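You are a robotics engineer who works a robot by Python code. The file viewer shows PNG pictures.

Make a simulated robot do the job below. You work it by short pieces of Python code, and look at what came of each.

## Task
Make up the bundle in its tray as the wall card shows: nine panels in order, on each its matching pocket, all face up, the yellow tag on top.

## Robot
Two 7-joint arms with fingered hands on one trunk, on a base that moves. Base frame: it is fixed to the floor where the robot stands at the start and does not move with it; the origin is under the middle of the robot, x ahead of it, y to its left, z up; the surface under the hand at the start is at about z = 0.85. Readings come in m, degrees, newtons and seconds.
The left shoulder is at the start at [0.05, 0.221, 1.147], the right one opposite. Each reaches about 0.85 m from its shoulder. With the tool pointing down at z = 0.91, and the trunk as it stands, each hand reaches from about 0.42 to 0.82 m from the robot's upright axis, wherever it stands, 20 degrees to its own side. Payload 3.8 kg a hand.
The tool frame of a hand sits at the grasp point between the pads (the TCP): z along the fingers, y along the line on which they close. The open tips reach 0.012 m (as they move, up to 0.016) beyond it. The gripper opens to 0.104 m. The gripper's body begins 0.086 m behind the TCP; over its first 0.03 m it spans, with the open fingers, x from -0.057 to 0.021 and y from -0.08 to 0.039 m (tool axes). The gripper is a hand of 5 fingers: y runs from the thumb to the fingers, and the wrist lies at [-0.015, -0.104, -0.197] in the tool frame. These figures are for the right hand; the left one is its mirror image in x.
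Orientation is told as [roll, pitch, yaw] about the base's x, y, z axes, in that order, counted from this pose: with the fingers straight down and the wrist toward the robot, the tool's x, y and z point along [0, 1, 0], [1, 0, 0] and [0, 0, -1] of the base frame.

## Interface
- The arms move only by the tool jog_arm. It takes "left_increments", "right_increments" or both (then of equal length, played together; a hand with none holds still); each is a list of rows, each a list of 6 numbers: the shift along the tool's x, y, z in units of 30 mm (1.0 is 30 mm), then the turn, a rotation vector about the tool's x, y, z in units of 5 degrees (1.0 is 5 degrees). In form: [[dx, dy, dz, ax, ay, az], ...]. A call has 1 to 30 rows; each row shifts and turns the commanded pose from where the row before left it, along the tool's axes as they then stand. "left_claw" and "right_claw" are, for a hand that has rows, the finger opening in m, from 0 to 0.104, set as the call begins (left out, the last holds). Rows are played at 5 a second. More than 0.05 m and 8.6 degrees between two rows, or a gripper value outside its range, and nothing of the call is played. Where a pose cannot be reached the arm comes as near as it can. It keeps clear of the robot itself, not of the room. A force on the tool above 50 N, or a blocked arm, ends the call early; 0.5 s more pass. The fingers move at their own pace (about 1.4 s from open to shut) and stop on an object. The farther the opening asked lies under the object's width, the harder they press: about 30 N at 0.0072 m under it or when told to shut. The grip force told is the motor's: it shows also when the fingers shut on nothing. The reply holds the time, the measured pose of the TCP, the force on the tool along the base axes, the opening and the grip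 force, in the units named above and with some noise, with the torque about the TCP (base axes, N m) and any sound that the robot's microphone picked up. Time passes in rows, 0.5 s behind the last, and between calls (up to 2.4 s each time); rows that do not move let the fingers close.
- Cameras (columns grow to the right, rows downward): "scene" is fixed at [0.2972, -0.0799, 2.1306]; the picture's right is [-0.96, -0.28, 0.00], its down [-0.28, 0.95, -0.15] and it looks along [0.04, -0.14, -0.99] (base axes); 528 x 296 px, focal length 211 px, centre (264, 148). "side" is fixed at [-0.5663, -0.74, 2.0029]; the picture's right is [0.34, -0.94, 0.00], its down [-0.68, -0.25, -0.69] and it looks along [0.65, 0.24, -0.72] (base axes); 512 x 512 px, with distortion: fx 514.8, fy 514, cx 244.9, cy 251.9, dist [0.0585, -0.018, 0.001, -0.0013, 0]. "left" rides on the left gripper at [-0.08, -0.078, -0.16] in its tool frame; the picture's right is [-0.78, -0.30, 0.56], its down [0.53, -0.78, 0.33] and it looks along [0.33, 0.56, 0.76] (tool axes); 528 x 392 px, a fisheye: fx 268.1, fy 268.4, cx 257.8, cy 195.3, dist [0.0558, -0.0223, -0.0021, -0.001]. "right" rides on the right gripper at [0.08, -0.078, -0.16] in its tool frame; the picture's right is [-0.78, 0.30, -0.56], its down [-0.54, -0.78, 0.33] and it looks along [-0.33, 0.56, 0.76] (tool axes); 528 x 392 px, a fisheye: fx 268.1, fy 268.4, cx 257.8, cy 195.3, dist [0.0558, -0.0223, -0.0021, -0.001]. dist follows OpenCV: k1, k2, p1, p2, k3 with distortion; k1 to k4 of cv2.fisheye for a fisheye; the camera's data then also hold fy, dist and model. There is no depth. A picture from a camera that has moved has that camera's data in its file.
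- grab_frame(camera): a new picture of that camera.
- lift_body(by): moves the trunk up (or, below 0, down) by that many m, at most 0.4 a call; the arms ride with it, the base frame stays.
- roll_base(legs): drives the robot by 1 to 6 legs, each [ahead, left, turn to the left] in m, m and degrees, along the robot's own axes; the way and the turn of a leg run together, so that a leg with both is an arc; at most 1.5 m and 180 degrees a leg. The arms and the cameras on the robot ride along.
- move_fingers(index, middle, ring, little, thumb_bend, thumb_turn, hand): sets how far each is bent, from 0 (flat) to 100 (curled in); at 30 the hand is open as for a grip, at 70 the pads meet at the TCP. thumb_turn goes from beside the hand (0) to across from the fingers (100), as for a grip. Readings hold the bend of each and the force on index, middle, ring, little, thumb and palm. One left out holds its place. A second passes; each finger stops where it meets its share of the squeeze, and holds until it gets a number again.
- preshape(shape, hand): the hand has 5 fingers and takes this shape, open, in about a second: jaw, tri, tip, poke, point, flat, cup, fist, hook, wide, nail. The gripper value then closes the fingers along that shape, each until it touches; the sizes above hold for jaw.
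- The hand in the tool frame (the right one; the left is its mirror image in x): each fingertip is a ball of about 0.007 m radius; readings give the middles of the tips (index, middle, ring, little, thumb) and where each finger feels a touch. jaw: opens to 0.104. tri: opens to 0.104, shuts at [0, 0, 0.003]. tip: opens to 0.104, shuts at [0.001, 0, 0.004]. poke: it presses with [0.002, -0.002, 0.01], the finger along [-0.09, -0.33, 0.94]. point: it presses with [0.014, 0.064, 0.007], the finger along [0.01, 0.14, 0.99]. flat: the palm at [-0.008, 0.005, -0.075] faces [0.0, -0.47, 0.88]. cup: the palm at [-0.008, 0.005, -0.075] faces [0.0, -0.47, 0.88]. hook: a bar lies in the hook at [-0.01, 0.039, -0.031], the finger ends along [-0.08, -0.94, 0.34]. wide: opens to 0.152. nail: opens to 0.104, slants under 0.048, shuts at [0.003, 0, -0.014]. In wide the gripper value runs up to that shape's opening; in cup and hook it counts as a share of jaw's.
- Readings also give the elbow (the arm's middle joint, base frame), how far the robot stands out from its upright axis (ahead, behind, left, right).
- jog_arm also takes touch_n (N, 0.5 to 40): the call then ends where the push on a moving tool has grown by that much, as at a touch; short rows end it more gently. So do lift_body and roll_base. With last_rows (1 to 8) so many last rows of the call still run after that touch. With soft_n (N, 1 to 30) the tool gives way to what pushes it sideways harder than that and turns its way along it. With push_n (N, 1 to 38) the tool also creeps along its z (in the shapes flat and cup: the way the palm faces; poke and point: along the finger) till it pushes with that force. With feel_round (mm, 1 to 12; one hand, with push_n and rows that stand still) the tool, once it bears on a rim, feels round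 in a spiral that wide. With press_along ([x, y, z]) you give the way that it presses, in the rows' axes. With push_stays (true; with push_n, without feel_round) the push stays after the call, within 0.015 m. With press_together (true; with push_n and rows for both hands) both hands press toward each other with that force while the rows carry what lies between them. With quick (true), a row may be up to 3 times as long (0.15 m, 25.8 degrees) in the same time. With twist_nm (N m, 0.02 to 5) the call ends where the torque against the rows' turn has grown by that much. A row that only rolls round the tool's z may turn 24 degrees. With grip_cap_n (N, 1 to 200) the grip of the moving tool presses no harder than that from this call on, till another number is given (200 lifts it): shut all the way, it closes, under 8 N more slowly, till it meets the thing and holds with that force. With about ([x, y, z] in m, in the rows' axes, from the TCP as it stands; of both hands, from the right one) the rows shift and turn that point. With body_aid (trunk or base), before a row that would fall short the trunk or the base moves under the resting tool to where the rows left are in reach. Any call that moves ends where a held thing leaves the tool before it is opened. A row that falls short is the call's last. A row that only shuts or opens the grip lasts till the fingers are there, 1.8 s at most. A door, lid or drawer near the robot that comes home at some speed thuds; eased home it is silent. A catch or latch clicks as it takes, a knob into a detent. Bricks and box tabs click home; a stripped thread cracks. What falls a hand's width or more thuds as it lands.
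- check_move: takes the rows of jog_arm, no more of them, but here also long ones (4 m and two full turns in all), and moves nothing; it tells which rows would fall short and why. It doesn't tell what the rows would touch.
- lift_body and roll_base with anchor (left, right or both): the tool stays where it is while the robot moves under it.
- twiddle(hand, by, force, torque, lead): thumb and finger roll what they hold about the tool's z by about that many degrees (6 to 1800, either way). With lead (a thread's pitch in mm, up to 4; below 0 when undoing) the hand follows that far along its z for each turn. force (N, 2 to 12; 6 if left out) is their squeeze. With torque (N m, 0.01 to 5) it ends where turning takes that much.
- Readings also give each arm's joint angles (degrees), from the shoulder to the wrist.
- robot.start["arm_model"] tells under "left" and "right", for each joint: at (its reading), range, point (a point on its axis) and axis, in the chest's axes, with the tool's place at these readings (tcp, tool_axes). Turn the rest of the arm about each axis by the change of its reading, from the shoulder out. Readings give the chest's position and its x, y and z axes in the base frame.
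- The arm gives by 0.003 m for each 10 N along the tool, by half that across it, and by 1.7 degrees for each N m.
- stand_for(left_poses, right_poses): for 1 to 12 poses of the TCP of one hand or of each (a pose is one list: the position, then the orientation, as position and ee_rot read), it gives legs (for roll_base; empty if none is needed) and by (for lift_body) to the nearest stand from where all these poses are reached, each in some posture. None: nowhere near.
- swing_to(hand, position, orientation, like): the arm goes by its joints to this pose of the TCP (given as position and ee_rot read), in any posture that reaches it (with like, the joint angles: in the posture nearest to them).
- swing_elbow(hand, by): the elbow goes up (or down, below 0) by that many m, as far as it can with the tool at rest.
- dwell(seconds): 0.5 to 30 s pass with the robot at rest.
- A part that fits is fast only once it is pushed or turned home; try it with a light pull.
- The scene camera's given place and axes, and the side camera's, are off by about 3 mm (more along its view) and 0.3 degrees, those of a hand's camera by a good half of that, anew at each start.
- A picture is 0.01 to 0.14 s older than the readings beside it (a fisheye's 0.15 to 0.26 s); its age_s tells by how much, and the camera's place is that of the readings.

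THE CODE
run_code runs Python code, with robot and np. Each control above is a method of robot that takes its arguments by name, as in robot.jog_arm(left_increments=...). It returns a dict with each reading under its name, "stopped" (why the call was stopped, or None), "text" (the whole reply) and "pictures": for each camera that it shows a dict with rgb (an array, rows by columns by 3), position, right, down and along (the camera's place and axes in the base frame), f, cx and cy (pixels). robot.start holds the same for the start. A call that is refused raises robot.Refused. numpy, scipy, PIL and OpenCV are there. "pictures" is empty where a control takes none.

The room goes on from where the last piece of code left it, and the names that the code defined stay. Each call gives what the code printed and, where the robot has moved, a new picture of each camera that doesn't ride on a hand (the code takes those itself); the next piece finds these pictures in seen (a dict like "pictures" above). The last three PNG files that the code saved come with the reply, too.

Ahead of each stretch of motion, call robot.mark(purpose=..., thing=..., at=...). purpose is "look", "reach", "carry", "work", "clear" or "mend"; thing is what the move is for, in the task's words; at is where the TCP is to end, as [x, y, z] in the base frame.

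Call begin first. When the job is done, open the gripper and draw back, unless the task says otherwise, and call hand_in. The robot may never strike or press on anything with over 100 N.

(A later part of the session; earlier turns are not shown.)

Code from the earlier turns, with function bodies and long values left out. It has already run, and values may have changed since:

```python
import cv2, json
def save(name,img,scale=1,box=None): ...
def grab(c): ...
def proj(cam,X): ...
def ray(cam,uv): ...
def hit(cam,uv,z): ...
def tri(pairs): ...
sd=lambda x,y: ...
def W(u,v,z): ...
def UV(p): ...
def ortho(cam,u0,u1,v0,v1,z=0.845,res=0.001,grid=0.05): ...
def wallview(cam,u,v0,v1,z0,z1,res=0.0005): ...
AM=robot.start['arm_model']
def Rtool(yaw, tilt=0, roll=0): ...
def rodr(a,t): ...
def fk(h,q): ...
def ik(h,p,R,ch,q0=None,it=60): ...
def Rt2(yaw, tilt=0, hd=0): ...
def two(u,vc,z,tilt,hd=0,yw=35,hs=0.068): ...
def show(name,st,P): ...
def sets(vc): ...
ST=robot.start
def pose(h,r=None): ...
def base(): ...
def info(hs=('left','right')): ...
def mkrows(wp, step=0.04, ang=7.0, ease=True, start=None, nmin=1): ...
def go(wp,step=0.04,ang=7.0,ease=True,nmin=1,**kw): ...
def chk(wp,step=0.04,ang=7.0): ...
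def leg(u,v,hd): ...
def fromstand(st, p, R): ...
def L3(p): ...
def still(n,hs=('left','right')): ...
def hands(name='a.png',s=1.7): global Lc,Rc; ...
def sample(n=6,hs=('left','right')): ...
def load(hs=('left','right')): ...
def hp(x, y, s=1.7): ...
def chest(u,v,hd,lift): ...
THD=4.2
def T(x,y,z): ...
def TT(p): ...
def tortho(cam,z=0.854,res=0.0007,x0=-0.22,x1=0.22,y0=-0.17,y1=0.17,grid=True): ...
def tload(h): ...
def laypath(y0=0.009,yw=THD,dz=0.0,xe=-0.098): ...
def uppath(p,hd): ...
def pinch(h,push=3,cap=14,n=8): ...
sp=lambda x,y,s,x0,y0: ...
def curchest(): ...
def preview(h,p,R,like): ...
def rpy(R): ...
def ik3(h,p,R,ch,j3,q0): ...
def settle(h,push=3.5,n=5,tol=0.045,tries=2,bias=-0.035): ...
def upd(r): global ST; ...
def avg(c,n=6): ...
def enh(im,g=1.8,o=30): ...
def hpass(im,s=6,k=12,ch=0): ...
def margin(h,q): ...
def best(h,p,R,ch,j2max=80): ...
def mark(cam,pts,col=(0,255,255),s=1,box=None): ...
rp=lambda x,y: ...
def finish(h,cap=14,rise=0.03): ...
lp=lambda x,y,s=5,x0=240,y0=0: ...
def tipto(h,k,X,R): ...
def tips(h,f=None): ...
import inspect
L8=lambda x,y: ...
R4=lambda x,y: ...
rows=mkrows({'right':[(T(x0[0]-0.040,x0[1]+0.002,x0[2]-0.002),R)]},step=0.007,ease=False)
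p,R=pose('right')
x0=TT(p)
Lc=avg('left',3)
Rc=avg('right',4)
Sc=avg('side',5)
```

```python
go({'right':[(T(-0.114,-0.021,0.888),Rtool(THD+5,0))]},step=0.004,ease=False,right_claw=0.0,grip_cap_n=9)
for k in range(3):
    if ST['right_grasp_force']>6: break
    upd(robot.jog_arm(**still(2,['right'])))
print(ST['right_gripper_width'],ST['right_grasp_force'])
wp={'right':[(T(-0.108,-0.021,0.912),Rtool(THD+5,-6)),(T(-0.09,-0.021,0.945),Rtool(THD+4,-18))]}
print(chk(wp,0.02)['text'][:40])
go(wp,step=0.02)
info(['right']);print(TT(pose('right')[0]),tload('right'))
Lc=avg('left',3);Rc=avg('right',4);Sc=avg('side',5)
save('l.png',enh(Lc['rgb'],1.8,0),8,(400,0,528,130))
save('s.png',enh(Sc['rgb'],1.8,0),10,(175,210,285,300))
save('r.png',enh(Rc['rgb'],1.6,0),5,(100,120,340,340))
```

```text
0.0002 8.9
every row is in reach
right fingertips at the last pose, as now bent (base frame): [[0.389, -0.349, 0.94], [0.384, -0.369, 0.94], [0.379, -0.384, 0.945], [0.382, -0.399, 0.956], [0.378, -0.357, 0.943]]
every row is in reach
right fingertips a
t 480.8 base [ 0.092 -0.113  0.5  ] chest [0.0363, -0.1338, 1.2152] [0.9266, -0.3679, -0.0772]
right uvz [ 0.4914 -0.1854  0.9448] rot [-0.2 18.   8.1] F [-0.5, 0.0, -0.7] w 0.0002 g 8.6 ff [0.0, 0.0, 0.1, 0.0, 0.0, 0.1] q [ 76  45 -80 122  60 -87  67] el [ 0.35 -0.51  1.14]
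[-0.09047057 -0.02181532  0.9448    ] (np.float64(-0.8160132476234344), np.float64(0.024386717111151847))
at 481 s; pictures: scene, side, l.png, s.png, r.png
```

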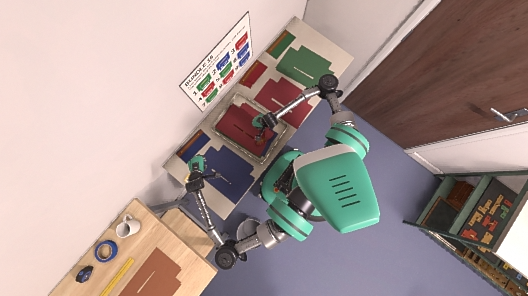

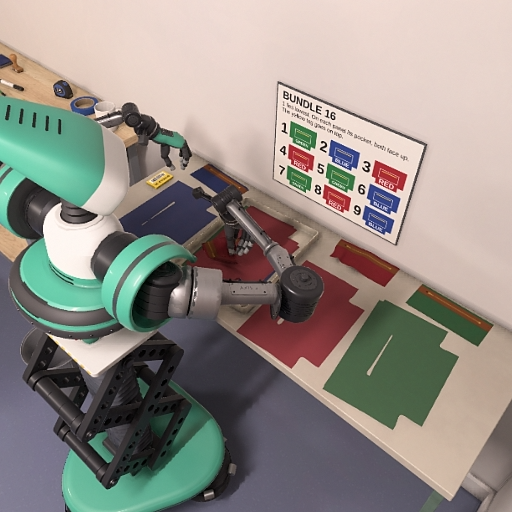

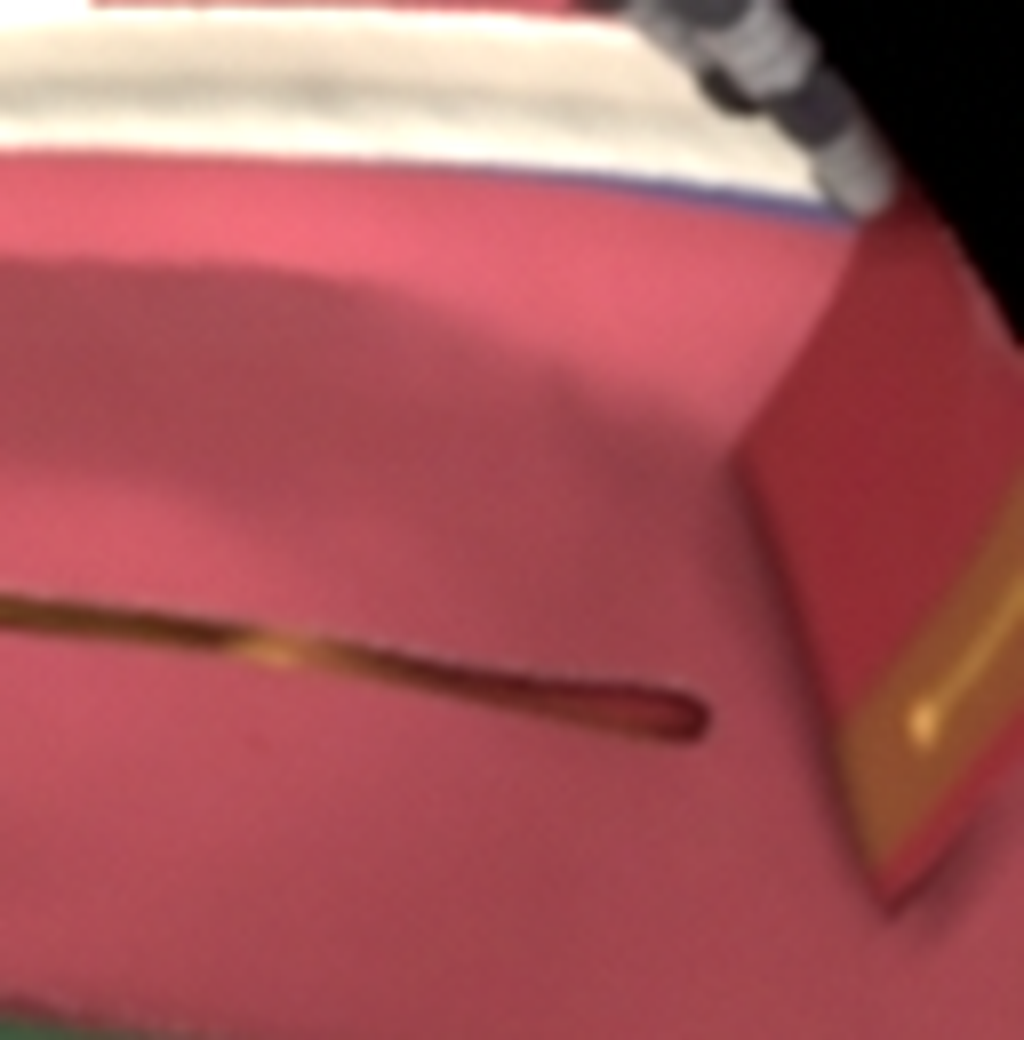

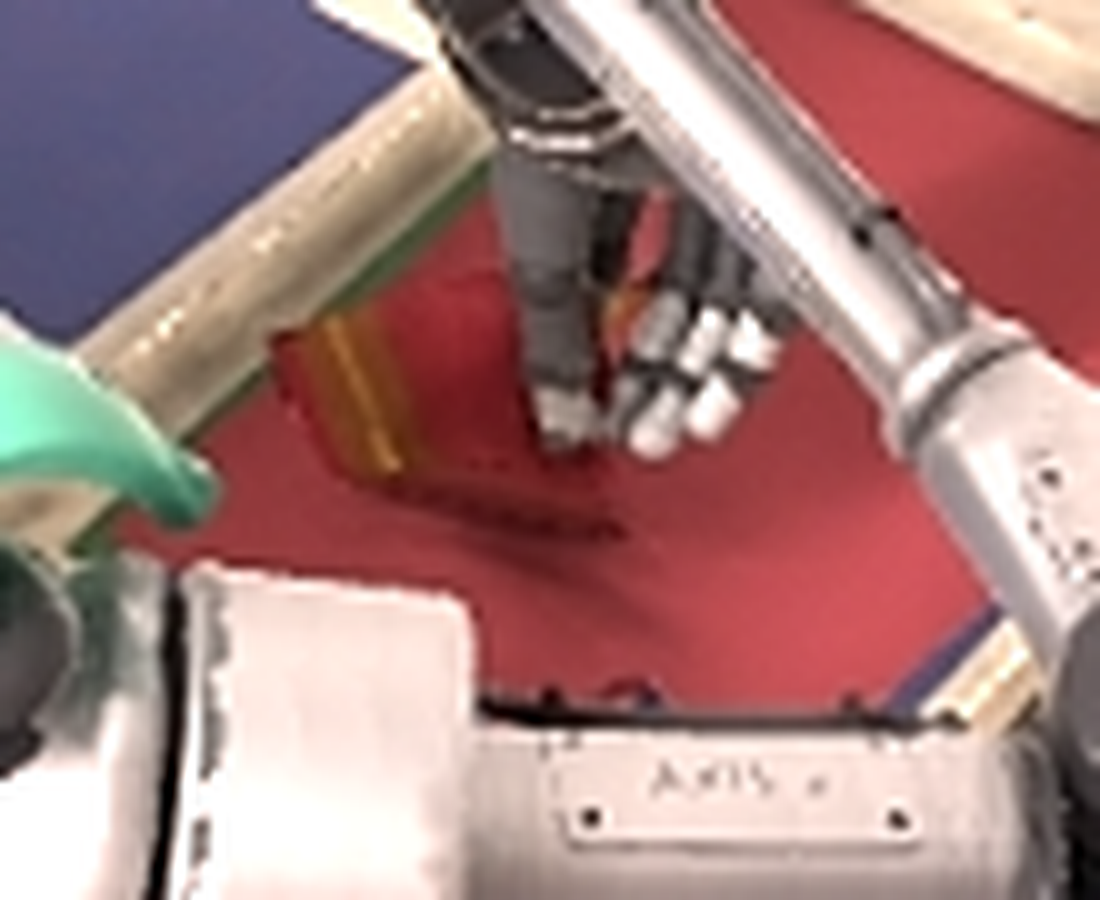

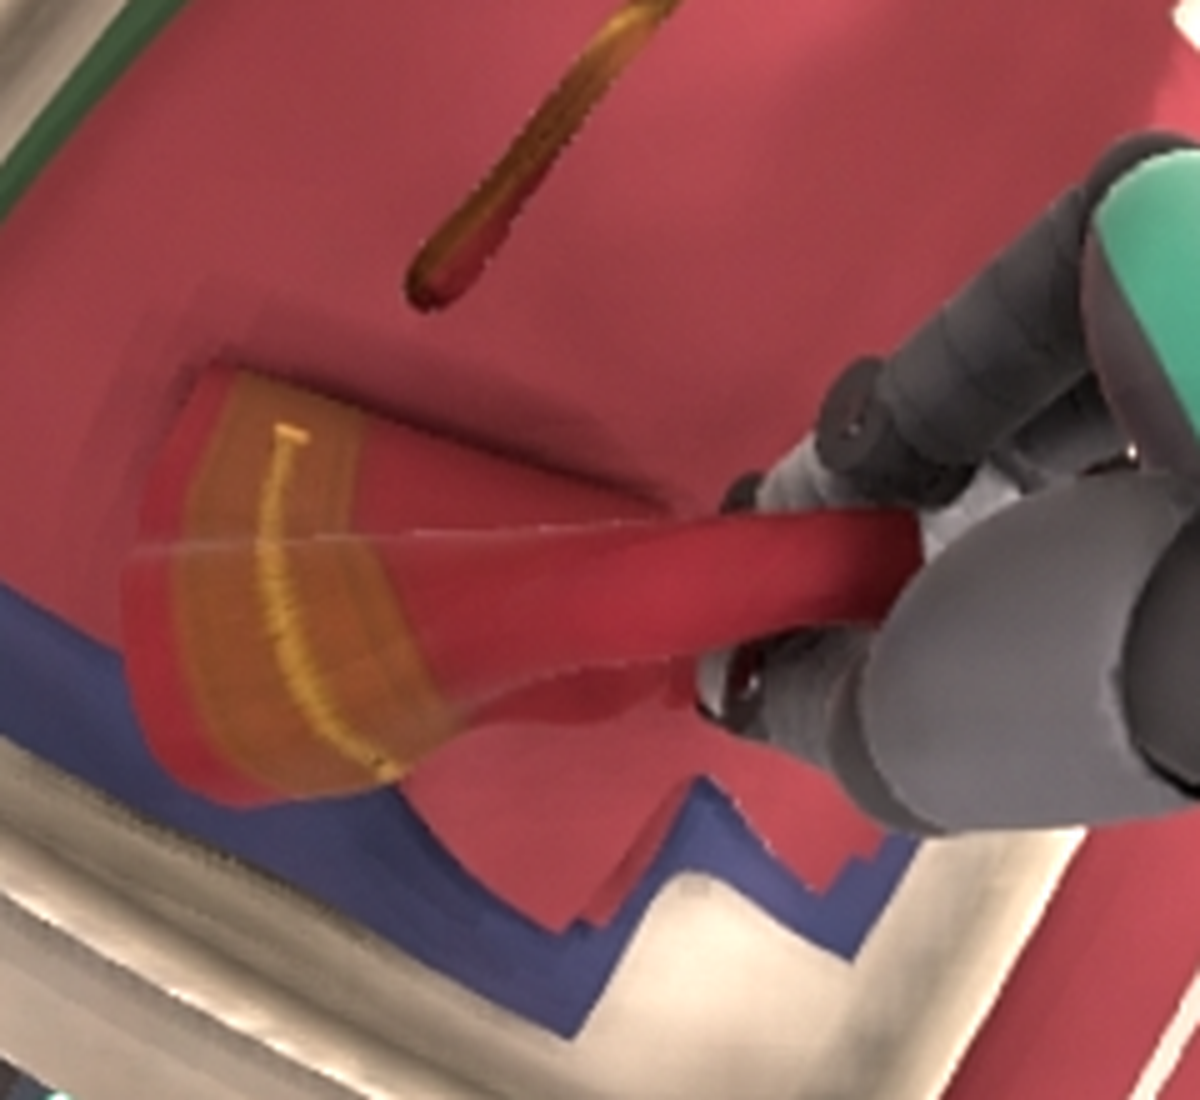

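```python
robot.mark(purpose='look',thing='red pocket, zip corner',at=[float(x) for x in W(0.57,0.15,1.0)])
wp={'left':[(W(0.57,0.15,1.0),Rtool(-54,8))]}
c=chk(wp,0.03);print(c['text'][:60])
go(wp,step=0.03)
info(['left'])
Lc=avg('left',5)
save('h.png',enh(Lc['rgb'],1.4,0),2)
c=proj(Lc,T(-0.11,0.03,0.91)[None])[0];print(c)
save('l.png',enh(Lc['rgb'],2.0,0),9,(int(c[0]-55),max(0,int(c[1]-60)),int(c[0]+55),max(0,int(c[1]-60))+120))
```

```text
every row is in reach
left fingertips at the last pose, as now bent (base frame): [[0.582, -0.094, 0.997], [0.598, -0.09, 0.997], [0.615, -0.086, 1.002], [0.629, -0.082, 1.014], [0.58, -0.062, 0.994]]
every row is in reach
left fingertips at the last pose, as n
t 482.2 base [ 0.092 -0.113  0.5  ] chest [0.0364, -0.1338, 1.2152] [0.9267, -0.3679, -0.0772]
left uvz [0.5703 0.1484 0.999 ] rot [  0.1  -8.  -54.2] F [-0.3, -0.3, -0.6] w 0.0158 g 0.1 ff [0.0, 0.0, 0.1, 0.1, 0.0, 0.0] q [ 50  75 -45 108 103 -54 -33] el [0.2  0.39 1.16]
[422.9851267   55.65713219]
at 482 s; pictures: scene, side, h.png, l.png
```

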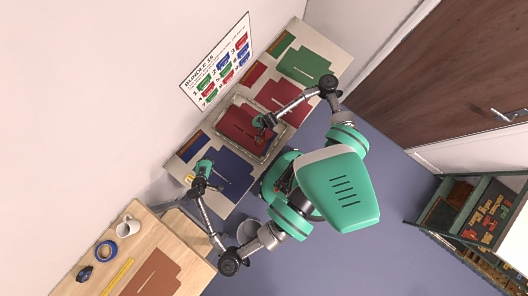

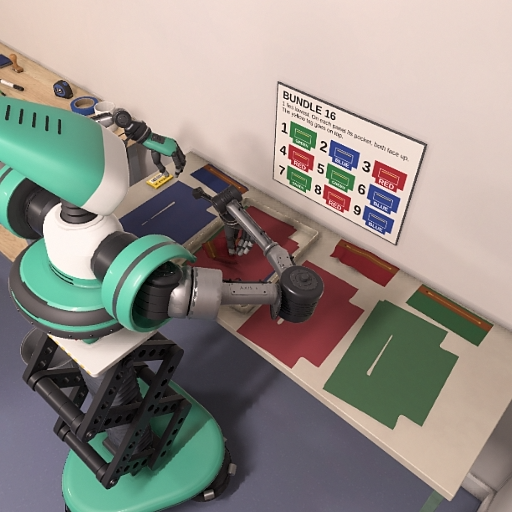

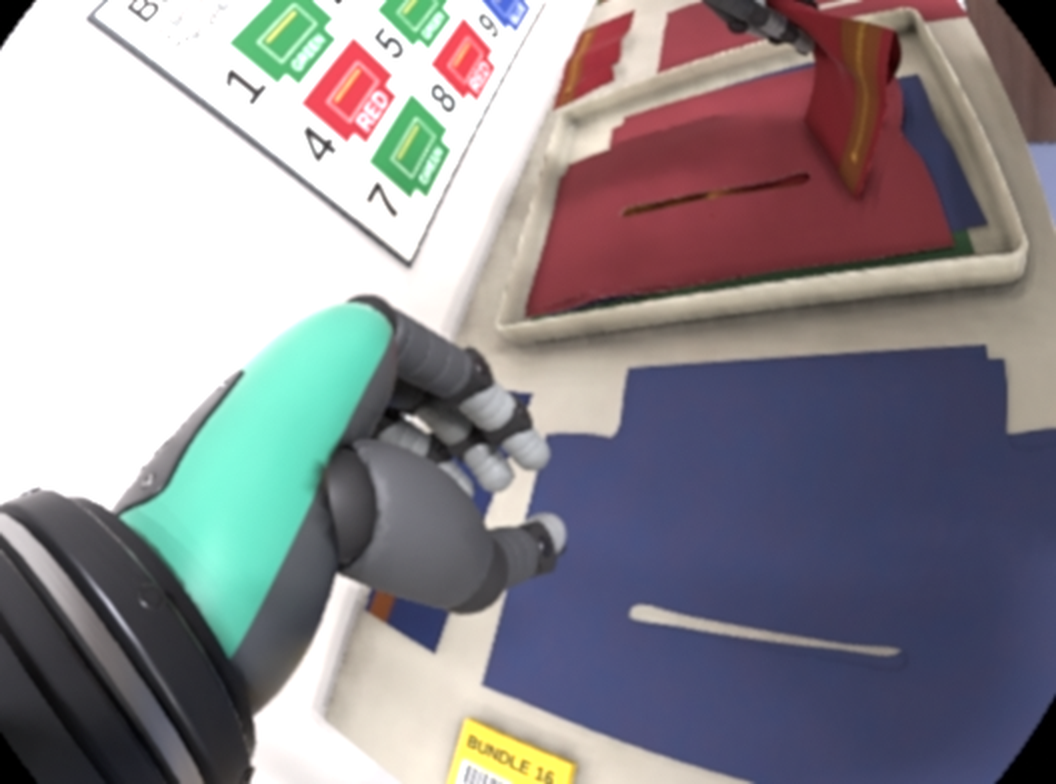

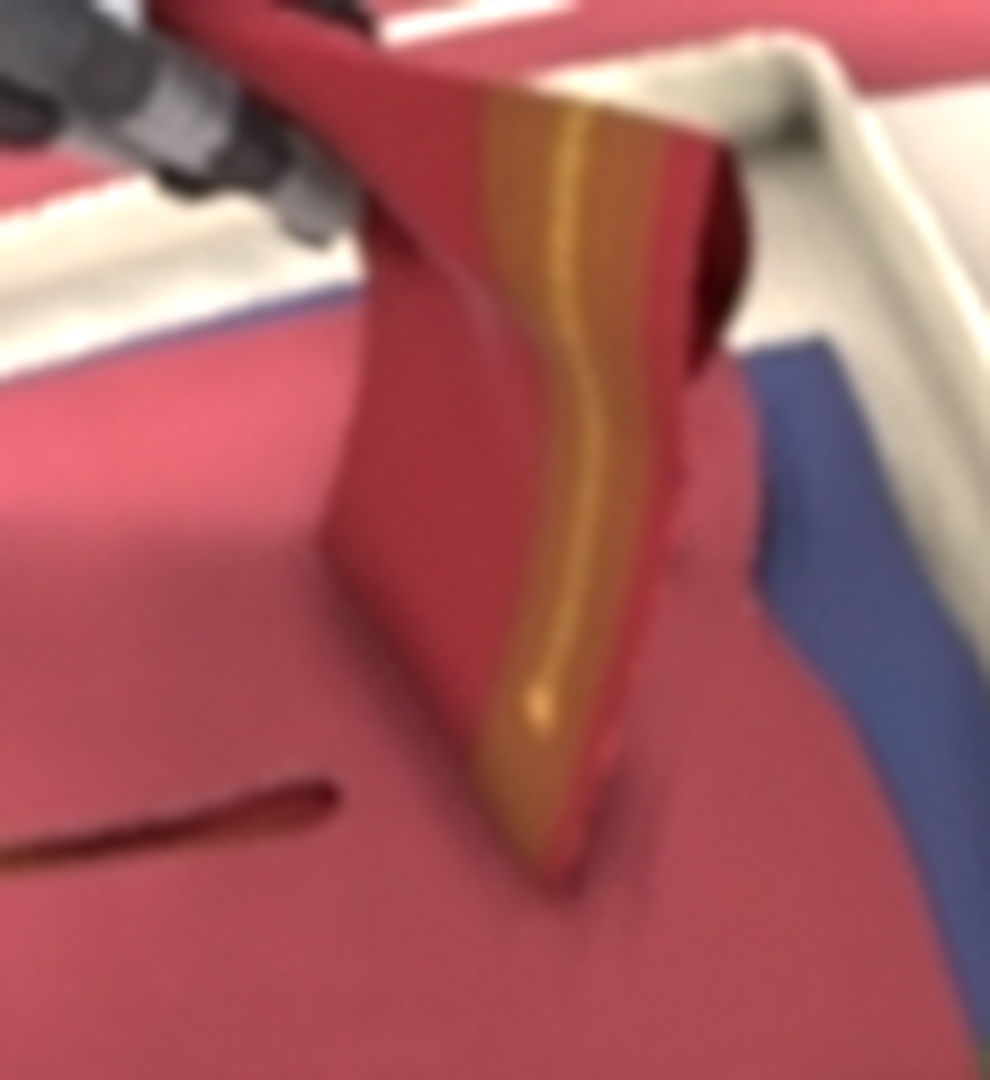

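```python
print('left cam',np.round(TT(Lc['position']),3),'right cam',np.round(TT(Rc['position']),3))
R5=lambda x,y:(Rc,(100+(x+.5)/5-.5,120+(y+.5)/5-.5))
S10=lambda x,y:sp(x,y,10,175,210)
x0_,y0_=int(c[0]-55),max(0,int(c[1]-60))
L9=lambda x,y:lp(x,y,9,x0_,y0_)
for nm,prs in [('zip end',[R5(385,772),S10(395,470)]),('far slider',[R5(290,433),L9(540,705)]),('far left corner',[R5(210,365),L9(560,890)]),('top left',[R5(130,660),L9(725,148)]),('near edge bend',[R5(240,805),L9(750,250)])]:
    p,e=tri(prs);print(nm,np.round(TT(p),3),np.round(e,1).tolist())
Sc=avg('side',10);Rc=avg('right',6);Kc=avg('scene',10)
save('s.png',enh(Sc['rgb'],2.0,0),18,(195,230,245,272))
k=proj(Kc,T(-0.11,0.03,0.91)[None])[0];print(k)
save('k.png',enh(Kc['rgb'],1.6,0),20,(int(k[0]-20),int(k[1]-20),int(k[0]+20),int(k[1]+20)))
save('r.png',enh(Rc['rgb'],2.0,0),8,(115,210,260,310))
```

```text
left cam [-0.107  0.348  1.147] right cam [-0.119  0.057  1.12 ]
zip end [-0.135  0.011  0.934] [[0.1, -0.0], [-0.0, 0.0]]
far slider [-0.104  0.046  0.885] [[-2.5, 3.0], [-2.4, 0.2]]
far left corner [-0.1    0.064  0.864] [[-2.2, 2.6], [-2.2, 0.1]]
top left [-0.144  0.051  0.973] [[-8.1, 10.6], [-5.7, 1.6]]
near edge bend [-0.152  0.027  0.942] [[-2.6, 3.9], [-2.2, 0.7]]
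[260.7463688  139.14293369]
at 482 s; pictures: s.png, k.png, r.png
```

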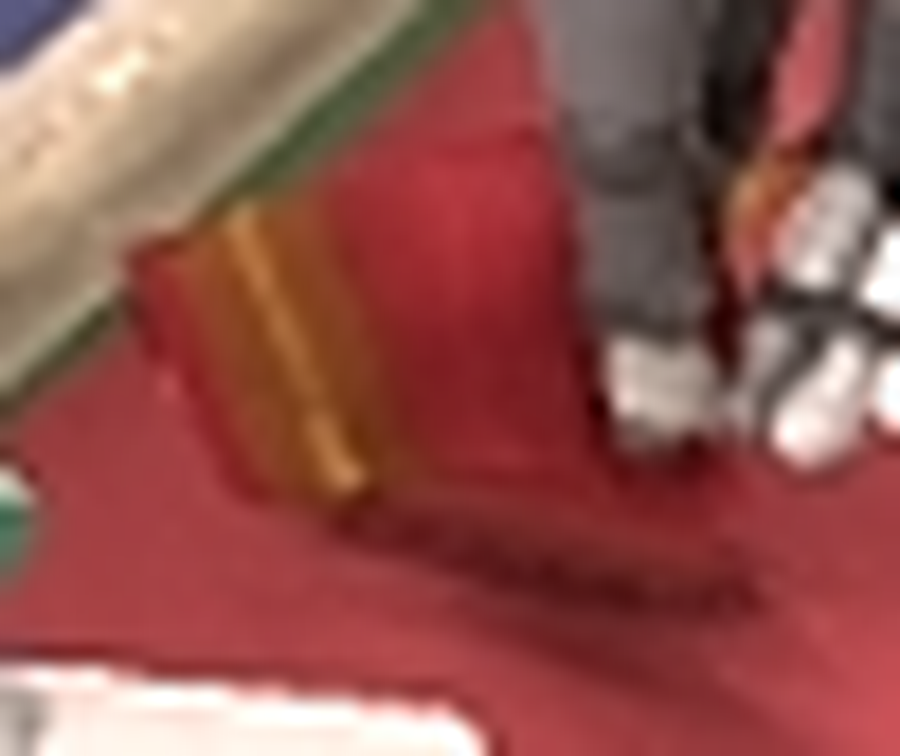

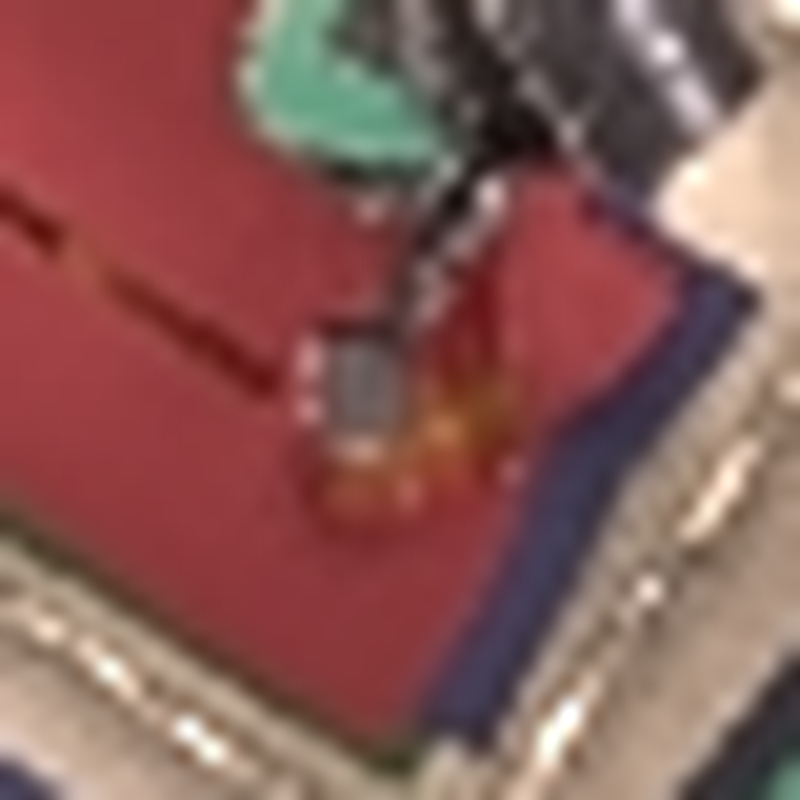

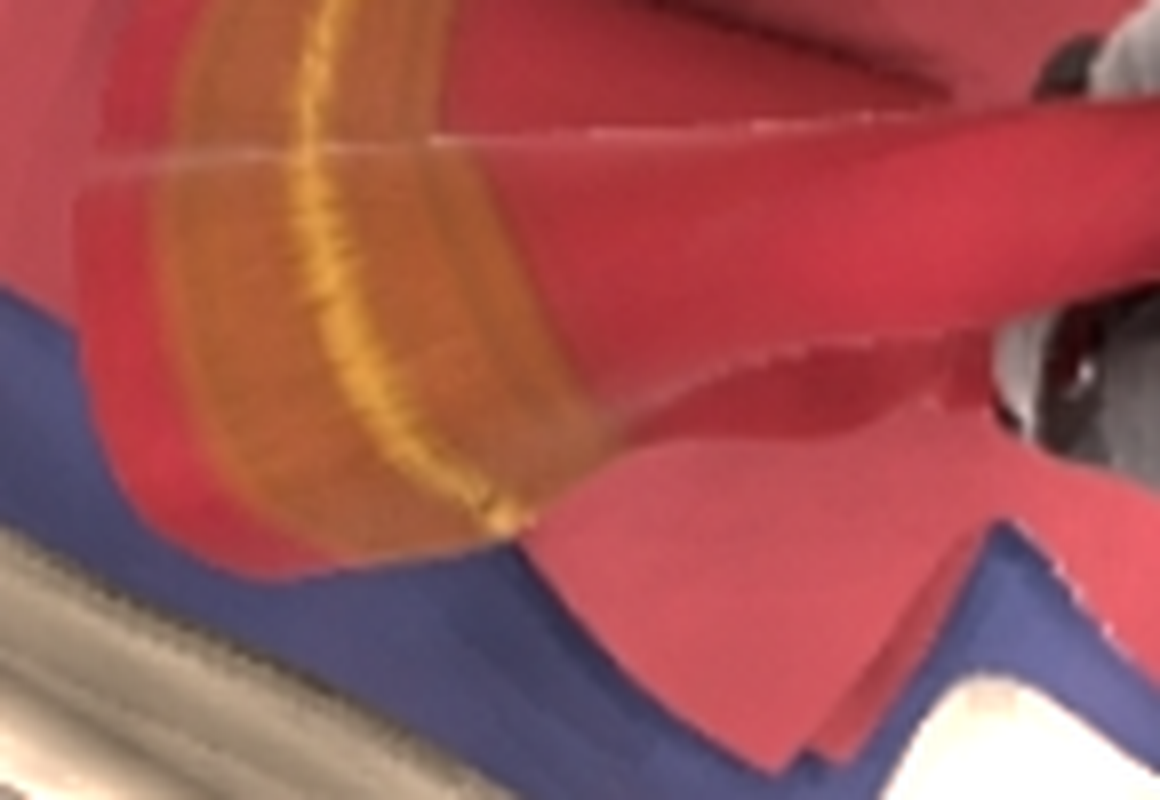

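```python
robot.mark(purpose='mend',thing='red pocket, shaking its corner free',at=[float(x) for x in T(-0.02,-0.021,0.99)])
go({'right':[(T(-0.06,-0.021,0.985),Rtool(THD+2,-16)),(T(-0.02,-0.021,0.992),Rtool(THD,-16))]},step=0.03)
p,R=pose('right');ex=T(1,0,0)-T(0,0,0)
def wrow(d): return [float(x) for x in R.T@d/0.03]+[0,0,0]
seq=[0.04,-0.08,0,0.08,-0.08,0,0.04]
upd(robot.jog_arm(right_increments=[wrow(ex*s) for s in seq],quick=True))
info(['right']);print(TT(pose('right')[0]))
Lc=avg('left',3);Rc=avg('right',4);Sc=avg('side',5)
save('l.png',enh(Lc['rgb'],1.8,0),6,(290,0,480,130))
save('s.png',enh(Sc['rgb'],1.8,0),10,(185,180,295,280))
save('r.png',enh(Rc['rgb'],1.6,0),5,(100,120,340,340))
```

```text
t 486.0 base [ 0.092 -0.113  0.5  ] chest [0.0375, -0.1341, 1.2155] [0.9266, -0.3679, -0.0775]
right uvz [ 0.564  -0.1794  0.9915] rot [-0.3 16.   3.9] F [0.2, -0.3, 0.4] w 0.0002 g 8.6 ff [0.0, 0.0, 0.1, 0.1, 0.0, 0.0] q [ 82  38 -76 108  64 -89  63] el [ 0.37 -0.49  1.17]
[-0.01760467 -0.02116678  0.9915    ]
at 486 s; pictures: scene, side, l.png, s.png, r.png
```

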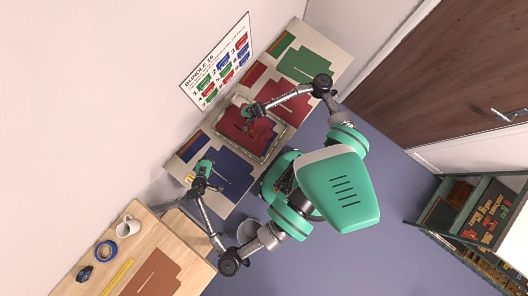

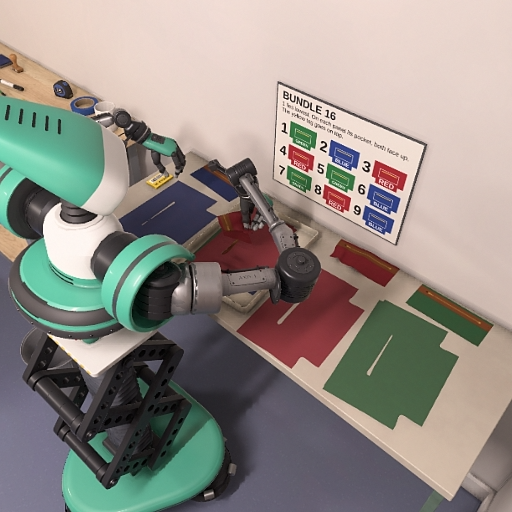

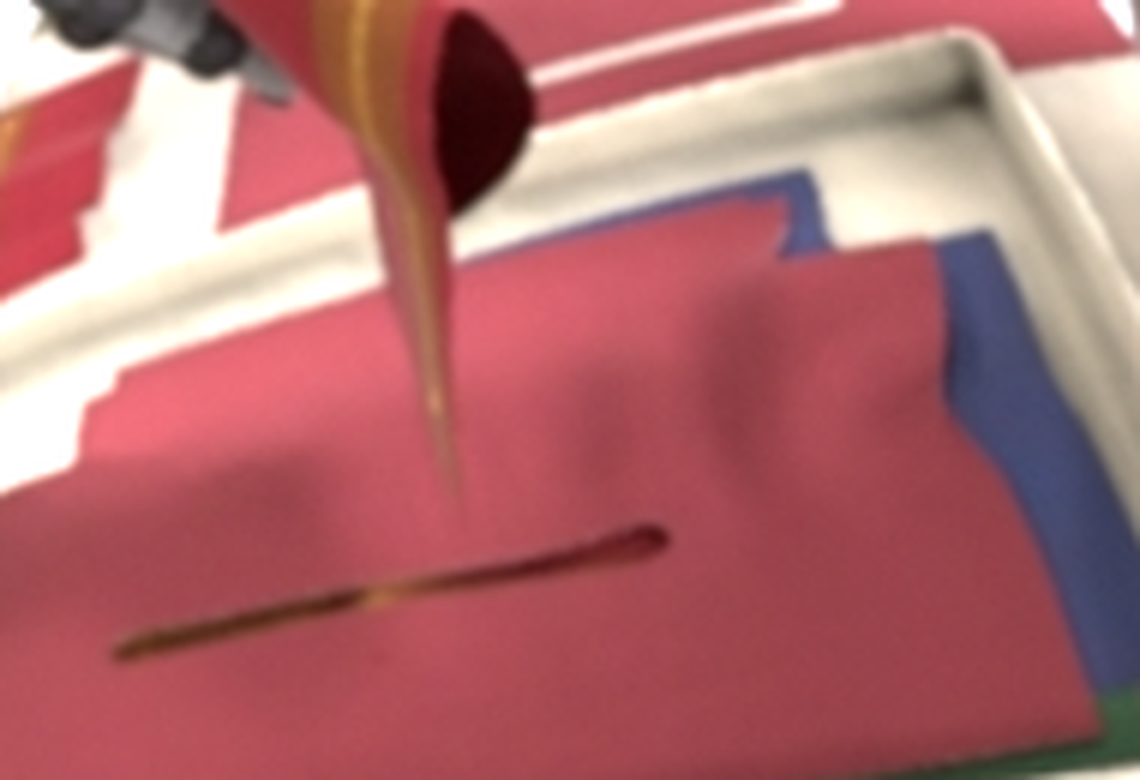

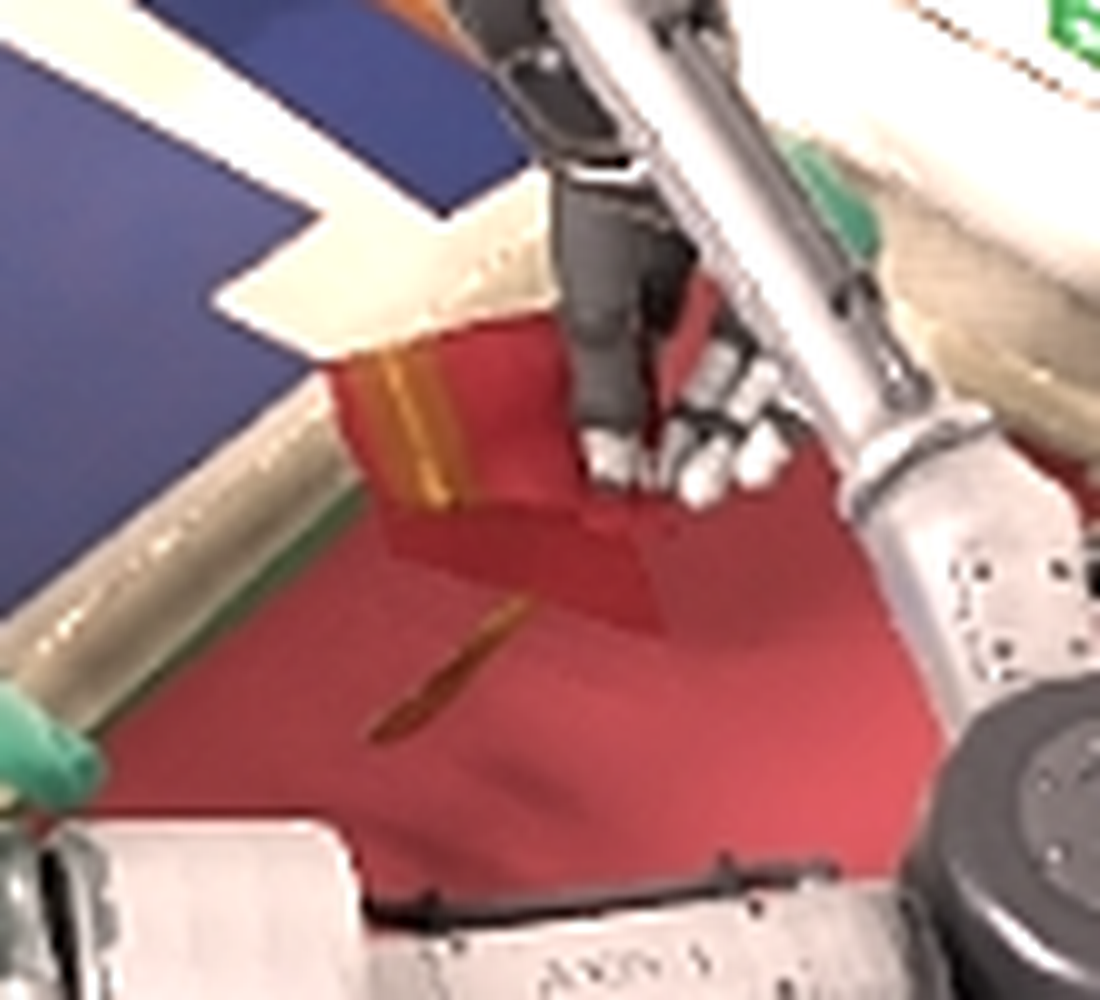

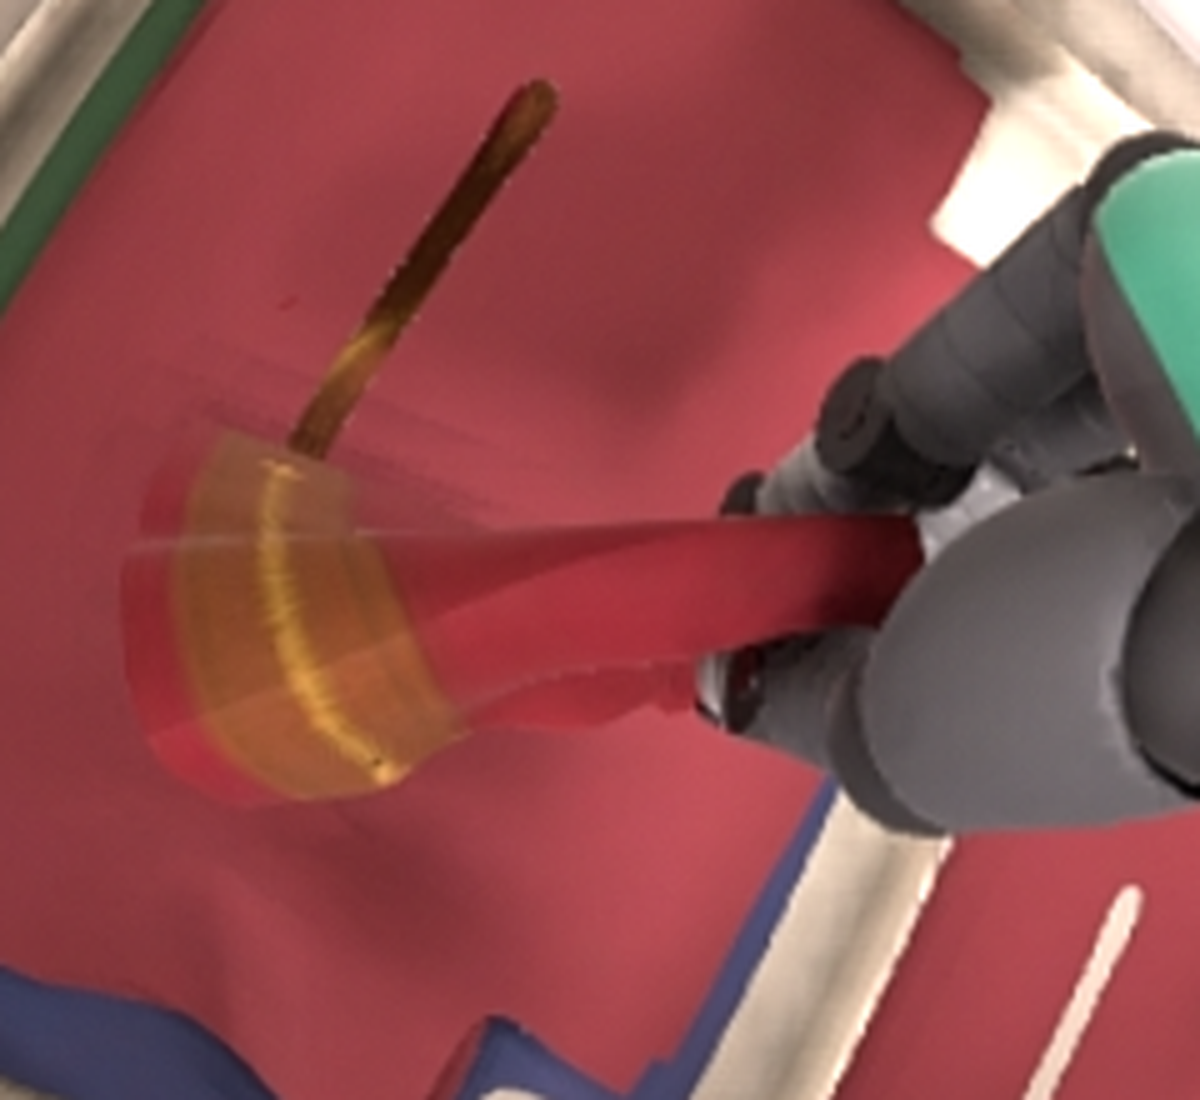

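```python
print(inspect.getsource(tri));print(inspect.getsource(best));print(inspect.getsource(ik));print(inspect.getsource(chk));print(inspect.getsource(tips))
def ray(cam,uv):
    a=hit(cam,uv,0.0);d=a-np.array(cam['position']);return np.array(cam['position']),d/np.linalg.norm(d)
def curve3(camA,ptsA,camB,ptsB):
    # for each point of A, the point of polyline B that meets its ray best
    B=np.array(ptsB,float);t=np.linspace(0,len(B)-1,200);Bs=np.c_[np.interp(t,range(len(B)),B[:,0]),np.interp(t,range(len(B)),B[:,1])]
    out=[]
    for a in ptsA:
        o,d=ray(camA,a);ss=np.linspace(0.05,0.7,651);X=o+ss[:,None]*d;m=proj(camB,X)
        D=np.linalg.norm(m[:,None]-Bs[None],axis=2);i,j=np.unravel_index(D.argmin(),D.shape);out.append((X[i],D[i,j],t[j]))
    return out
L6=lambda x,y:(290+(x+.5)/6-.5,(y+.5)/6-.5);R5p=lambda x,y:(100+(x+.5)/5-.5,120+(y+.5)/5-.5)
A=[L6(*q) for q in [(440,180),(435,120),(442,50),(460,10),(500,40),(535,110),(505,170),(452,215)]]
B=[R5p(*q) for q in [(140,520),(124,560),(122,600),(128,690),(150,745),(185,778),(240,805)]]
p,R=pose('right')
for X,e,t in curve3(Lc,A,Rc,B): print(np.round(TT(X),3),'tool',np.round(R.T@(X-p),3),round(e,1),round(t,1))
X,e=tri([(Rc,R5p(385,772)),sp(440,500,10,185,180)]);print('zip end',np.round(TT(X),3),np.round(R.T@(X-p),3),e)
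print(robot.start['arm_model']['left'])
```

```text
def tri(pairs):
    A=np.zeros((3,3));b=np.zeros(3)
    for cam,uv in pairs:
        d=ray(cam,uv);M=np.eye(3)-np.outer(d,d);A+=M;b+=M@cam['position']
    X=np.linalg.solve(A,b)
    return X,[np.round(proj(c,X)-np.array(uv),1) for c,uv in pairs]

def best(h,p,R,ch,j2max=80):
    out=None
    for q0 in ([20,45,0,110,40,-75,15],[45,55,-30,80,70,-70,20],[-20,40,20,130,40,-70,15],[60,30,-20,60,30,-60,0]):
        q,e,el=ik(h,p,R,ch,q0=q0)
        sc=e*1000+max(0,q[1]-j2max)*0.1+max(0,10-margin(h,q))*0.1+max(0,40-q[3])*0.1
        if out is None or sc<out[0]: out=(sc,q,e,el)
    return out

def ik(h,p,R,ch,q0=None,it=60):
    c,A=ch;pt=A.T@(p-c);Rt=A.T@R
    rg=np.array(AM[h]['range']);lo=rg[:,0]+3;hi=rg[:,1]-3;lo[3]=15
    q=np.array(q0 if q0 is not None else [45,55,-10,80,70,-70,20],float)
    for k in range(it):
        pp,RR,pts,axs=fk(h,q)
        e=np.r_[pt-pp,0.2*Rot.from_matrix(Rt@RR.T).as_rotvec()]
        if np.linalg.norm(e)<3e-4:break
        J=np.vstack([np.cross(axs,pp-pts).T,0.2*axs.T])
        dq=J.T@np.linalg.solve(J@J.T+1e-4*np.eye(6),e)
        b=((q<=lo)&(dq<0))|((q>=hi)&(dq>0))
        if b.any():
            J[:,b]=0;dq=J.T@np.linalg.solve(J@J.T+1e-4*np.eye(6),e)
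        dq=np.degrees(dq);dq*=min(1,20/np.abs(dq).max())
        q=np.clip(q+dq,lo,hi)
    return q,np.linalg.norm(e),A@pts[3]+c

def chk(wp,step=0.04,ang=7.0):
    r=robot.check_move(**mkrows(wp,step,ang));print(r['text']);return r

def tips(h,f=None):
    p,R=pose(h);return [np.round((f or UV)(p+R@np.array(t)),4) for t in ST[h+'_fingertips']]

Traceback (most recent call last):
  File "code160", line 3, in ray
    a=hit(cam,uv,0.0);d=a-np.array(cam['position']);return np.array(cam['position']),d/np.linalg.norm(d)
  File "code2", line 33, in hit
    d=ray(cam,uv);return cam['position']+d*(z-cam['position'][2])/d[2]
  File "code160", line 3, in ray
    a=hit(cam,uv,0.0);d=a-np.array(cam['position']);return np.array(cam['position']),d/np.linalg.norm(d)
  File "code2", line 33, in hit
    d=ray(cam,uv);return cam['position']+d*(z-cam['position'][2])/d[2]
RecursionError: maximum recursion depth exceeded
at 486 s; pictures: none, as the robot has not moved
```

```python
print({k:v for k,v in Lc.items() if k!='rgb'})
def ray(cam,uv):
    K=np.array([[cam['f'],0,cam['cx']],[0,cam.get('fy',cam['f']),cam['cy']],[0,0,1.]])
    pt=np.array(uv,float).reshape(1,1,2);D=cam.get('dist')
    if D is not None and 'fish' in str(cam.get('model')): n=cv2.fisheye.undistortPoints(pt,K,np.array(D,float))[0,0]
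    elif D is not None: n=cv2.undistortPoints(pt,K,np.array(D,float))[0,0]
    else: n=(pt[0,0]-K[:2,2])/K[0,0]
    d=n[0]*np.array(cam['right'])+n[1]*np.array(cam['down'])+np.array(cam['along']);return d/np.linalg.norm(d)
for cam in (Lc,Sc,Kc):
    print(proj(cam,hit(cam,(450,60),0.86)))
def curve3(camA,ptsA,camB,ptsB):
    B=np.array(ptsB,float);t=np.linspace(0,len(B)-1,200);Bs=np.c_[np.interp(t,range(len(B)),B[:,0]),np.interp(t,range(len(B)),B[:,1])]
    out=[]
    for a in ptsA:
        o=np.array(camA['position']);d=ray(camA,a);ss=np.linspace(0.05,0.7,651);X=o+ss[:,None]*d;m=proj(camB,X)
        D=np.linalg.norm(m[:,None]-Bs[None],axis=2);i,j=np.unravel_index(D.argmin(),D.shape);out.append((X[i],D[i,j],t[j]))
    return out
A=[L6(*q) for q in [(440,180),(435,120),(442,50),(460,10),(500,40),(535,110),(505,170),(452,215)]]
B=[R5p(*q) for q in [(140,520),(124,560),(122,600),(128,690),(150,745),(185,778),(240,805)]]
p,R=pose('right')
for X,e,t in curve3(Lc,A,Rc,B): print(np.round(TT(X),3),'tool',np.round(R.T@(X-p),3),round(e,1),round(t,1))
X,e=tri([(Rc,R5p(385,772)),sp(440,500,10,185,180)]);print('zip end',np.round(TT(X),3),np.round(R.T@(X-p),3),e)
print(AM['left']['range'])
```

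```text
{'position': array([ 4.8310e-01, -5.0000e-04,  1.1475e+00]), 'right': array([-0.8051,  0.0237, -0.5927]), 'down': array([ 0.3471,  0.8292, -0.4382]), 'along': array([ 0.481 , -0.5585, -0.6757]), 'f': 268.1, 'cx': 257.8, 'cy': 195.3, 'fy': 268.4, 'dist': array([ 0.0558, -0.0223, -0.0021, -0.001 ]), 'model': 'fisheye', 'age_s': 0.182}
[450.00918767  59.98134315]
[450.00508381  59.98974458]
[450.007217   60.0111942]
[-0.053  0.06   0.989] tool [ 0.081 -0.034  0.012] 0.5 0.9
[-0.057  0.058  1.   ] tool [ 0.079 -0.041  0.002] 0.3 1.9
[-0.063  0.054  1.012] tool [ 0.075 -0.05  -0.007] 0.7 2.8
[-0.069  0.046  1.015] tool [ 0.067 -0.056 -0.008] 0.3 4.3
[-0.072  0.034  1.001] tool [ 0.055 -0.055  0.006] 0.5 5.9
[-0.073  0.041  0.987] tool [ 0.062 -0.053  0.019] 0.3 4.8
[-0.064  0.053  0.983] tool [ 0.074 -0.043  0.021] 0.2 2.7
[-0.052  0.06   0.981] tool [ 0.081 -0.031  0.019] 0.3 0.7
zip end [-0.061  0.016  0.982] [ 0.037 -0.04   0.021] [array([-0.5,  0.2]), array([ 0.1, -0. ])]
[[-66.0, 170.0], [-23.0, 147.0], [-147.0, 147.0], [2.0, 144.0], [-164.0, 164.0], [-115.0, 115.0], [-172.0, 172.0]]
at 486 s; pictures: none, as the robot has not moved
```

```python
robot.mark(purpose='mend',thing='red pocket, combing its caught corner out',at=[float(x) for x in T(-0.03,0.135,0.96)])
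upd(robot.move_fingers(index=3,middle=95,ring=95,little=95,hand='left'))
print(ST['left_fingertips']);print({k:v for k,v in ST.items() if k.startswith('left_finger')})
oc=np.array([0.064,-0.045,0.012])
pr,Rr=T(0.09,-0.04,1.0),Rtool(THD,-14)
C=pr+Rr@oc;ax=(Rr@np.array([0.064,-0.045,0.02]));ax/=np.linalg.norm(ax);print('opening',TT(C),'axis',TT(C+ax)-TT(C))
Rl=Rtool(-52,15)
pl=tipto('left',0,C+ax*0.035,Rl);print('left tcp',TT(pl),UV(pl))
wp={'left':[(pl,Rl)],'right':[(pr,Rr)]}
c=chk(wp,0.03)
print(ik('left',pl,Rl,chest(0.092,-0.113,0.5,0.06),q0=ST['left_joint_angles'] if 'left_joint_angles' in ST else [50,75,-45,108,103,-54,-33]))
```

```text
[[-0.0086, 0.0688, -0.0022], [0.0103, -0.0168, -0.0218], [0.0233, -0.0211, -0.0304], [0.0331, -0.0165, -0.0319], [-0.0021, -0.0171, 0.0033]]
{'left_finger forces': [0.1, 0.1, 0.0, 0.0, 0.0, 0.0], 'left_fingertips': [[-0.0086, 0.0688, -0.0022], [0.0103, -0.0168, -0.0218], [0.0233, -0.0211, -0.0304], [0.0331, -0.0165, -0.0319], [-0.0021, -0.0171, 0.0033]]}
opening [0.04343363 0.024      0.99924294] axis [-0.60062066  0.79254307 -0.10550023]
left tcp [-0.00709388  0.11127364  0.97561864] [ 0.56477569 -0.04654473  0.97561864]
every row is in reach
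left fingertips at the last pose, as now bent (base frame): [[0.515, -0.322, 0.996], [0.509, -0.232, 0.993], [0.52, -0.222, 1.0], [0.532, -0.223, 1.003], [0.499, -0.241, 0.969]]
right fingertips at the last pose, as now bent (base frame): [[0.554, -0.423, 0.997], [0.548, -0.442, 0.996], [0.541, -0.456, 1.001], [0.542, -0.472, 1.012], [0.542, -0.43, 0.999]]
(array([ 53.38467815,  54.90483401, -56.42550898, 119.21693478,
        65.90773055, -47.14247712,   4.5450058 ]), np.float64(2.4971192768386467e-06), array([0.38116582, 0.20569787, 1.09782167]))
at 487 s; pictures: scene, side
```

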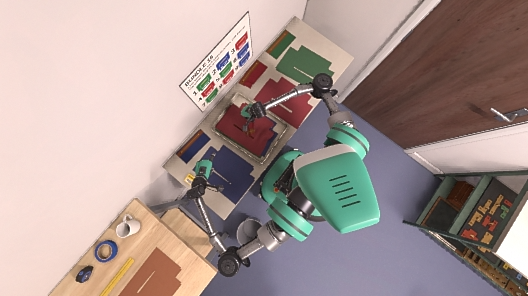

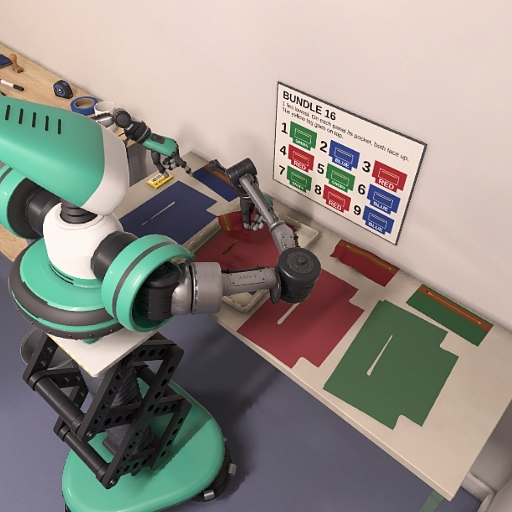

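```python
pl=C+ax*0.07-Rl@np.array([-0.012,0.10,-0.018])
go({'left':[(pl,Rl)],'right':[(pr,Rr)]},step=0.035)
info(['left','right']);print(ST['left_fingertips']);print([k for k in ST if 'bend' in k or 'finger' in k])
hands('h.png')
Sc=avg('side',4);save('s.png',enh(Sc['rgb'],1.5,0),7,(150,140,310,270))
```

```text
t 490.0 base [ 0.092 -0.113  0.5  ] chest [0.0367, -0.1337, 1.2152] [0.9266, -0.3679, -0.0775]
left uvz [0.529  0.0035 0.9489] rot [ -0.  -15.  -52.2] F [1.0, -0.5, 0.3] w 0.0972 g 0.1 ff [0.0, 0.0, 0.1, 0.0, 0.1, 0.0] q [ 43  67 -52 125  70 -39  -2] el [0.22 0.37 1.12]
right uvz [ 0.6725 -0.1902  0.9996] rot [ 0.1 13.9  4.2] F [-0.7, 0.6, 0.3] w 0.0002 g 8.5 ff [0.1, 0.1, 0.0, 0.0, 0.2, 0.0] q [ 85  29 -76  82  64 -82  47] el [ 0.39 -0.45  1.18]
[[-0.0118, 0.0922, -0.021], [0.0087, -0.0122, -0.0489], [0.0236, -0.0147, -0.0535], [0.0345, -0.0127, -0.0588], [0.0006, -0.0155, 0.0026]]
['left_bend', 'left_finger forces', 'left_fingertips', 'right_bend', 'right_finger forces', 'right_fingertips']
at 490 s; pictures: scene, side, h.png, s.png
```

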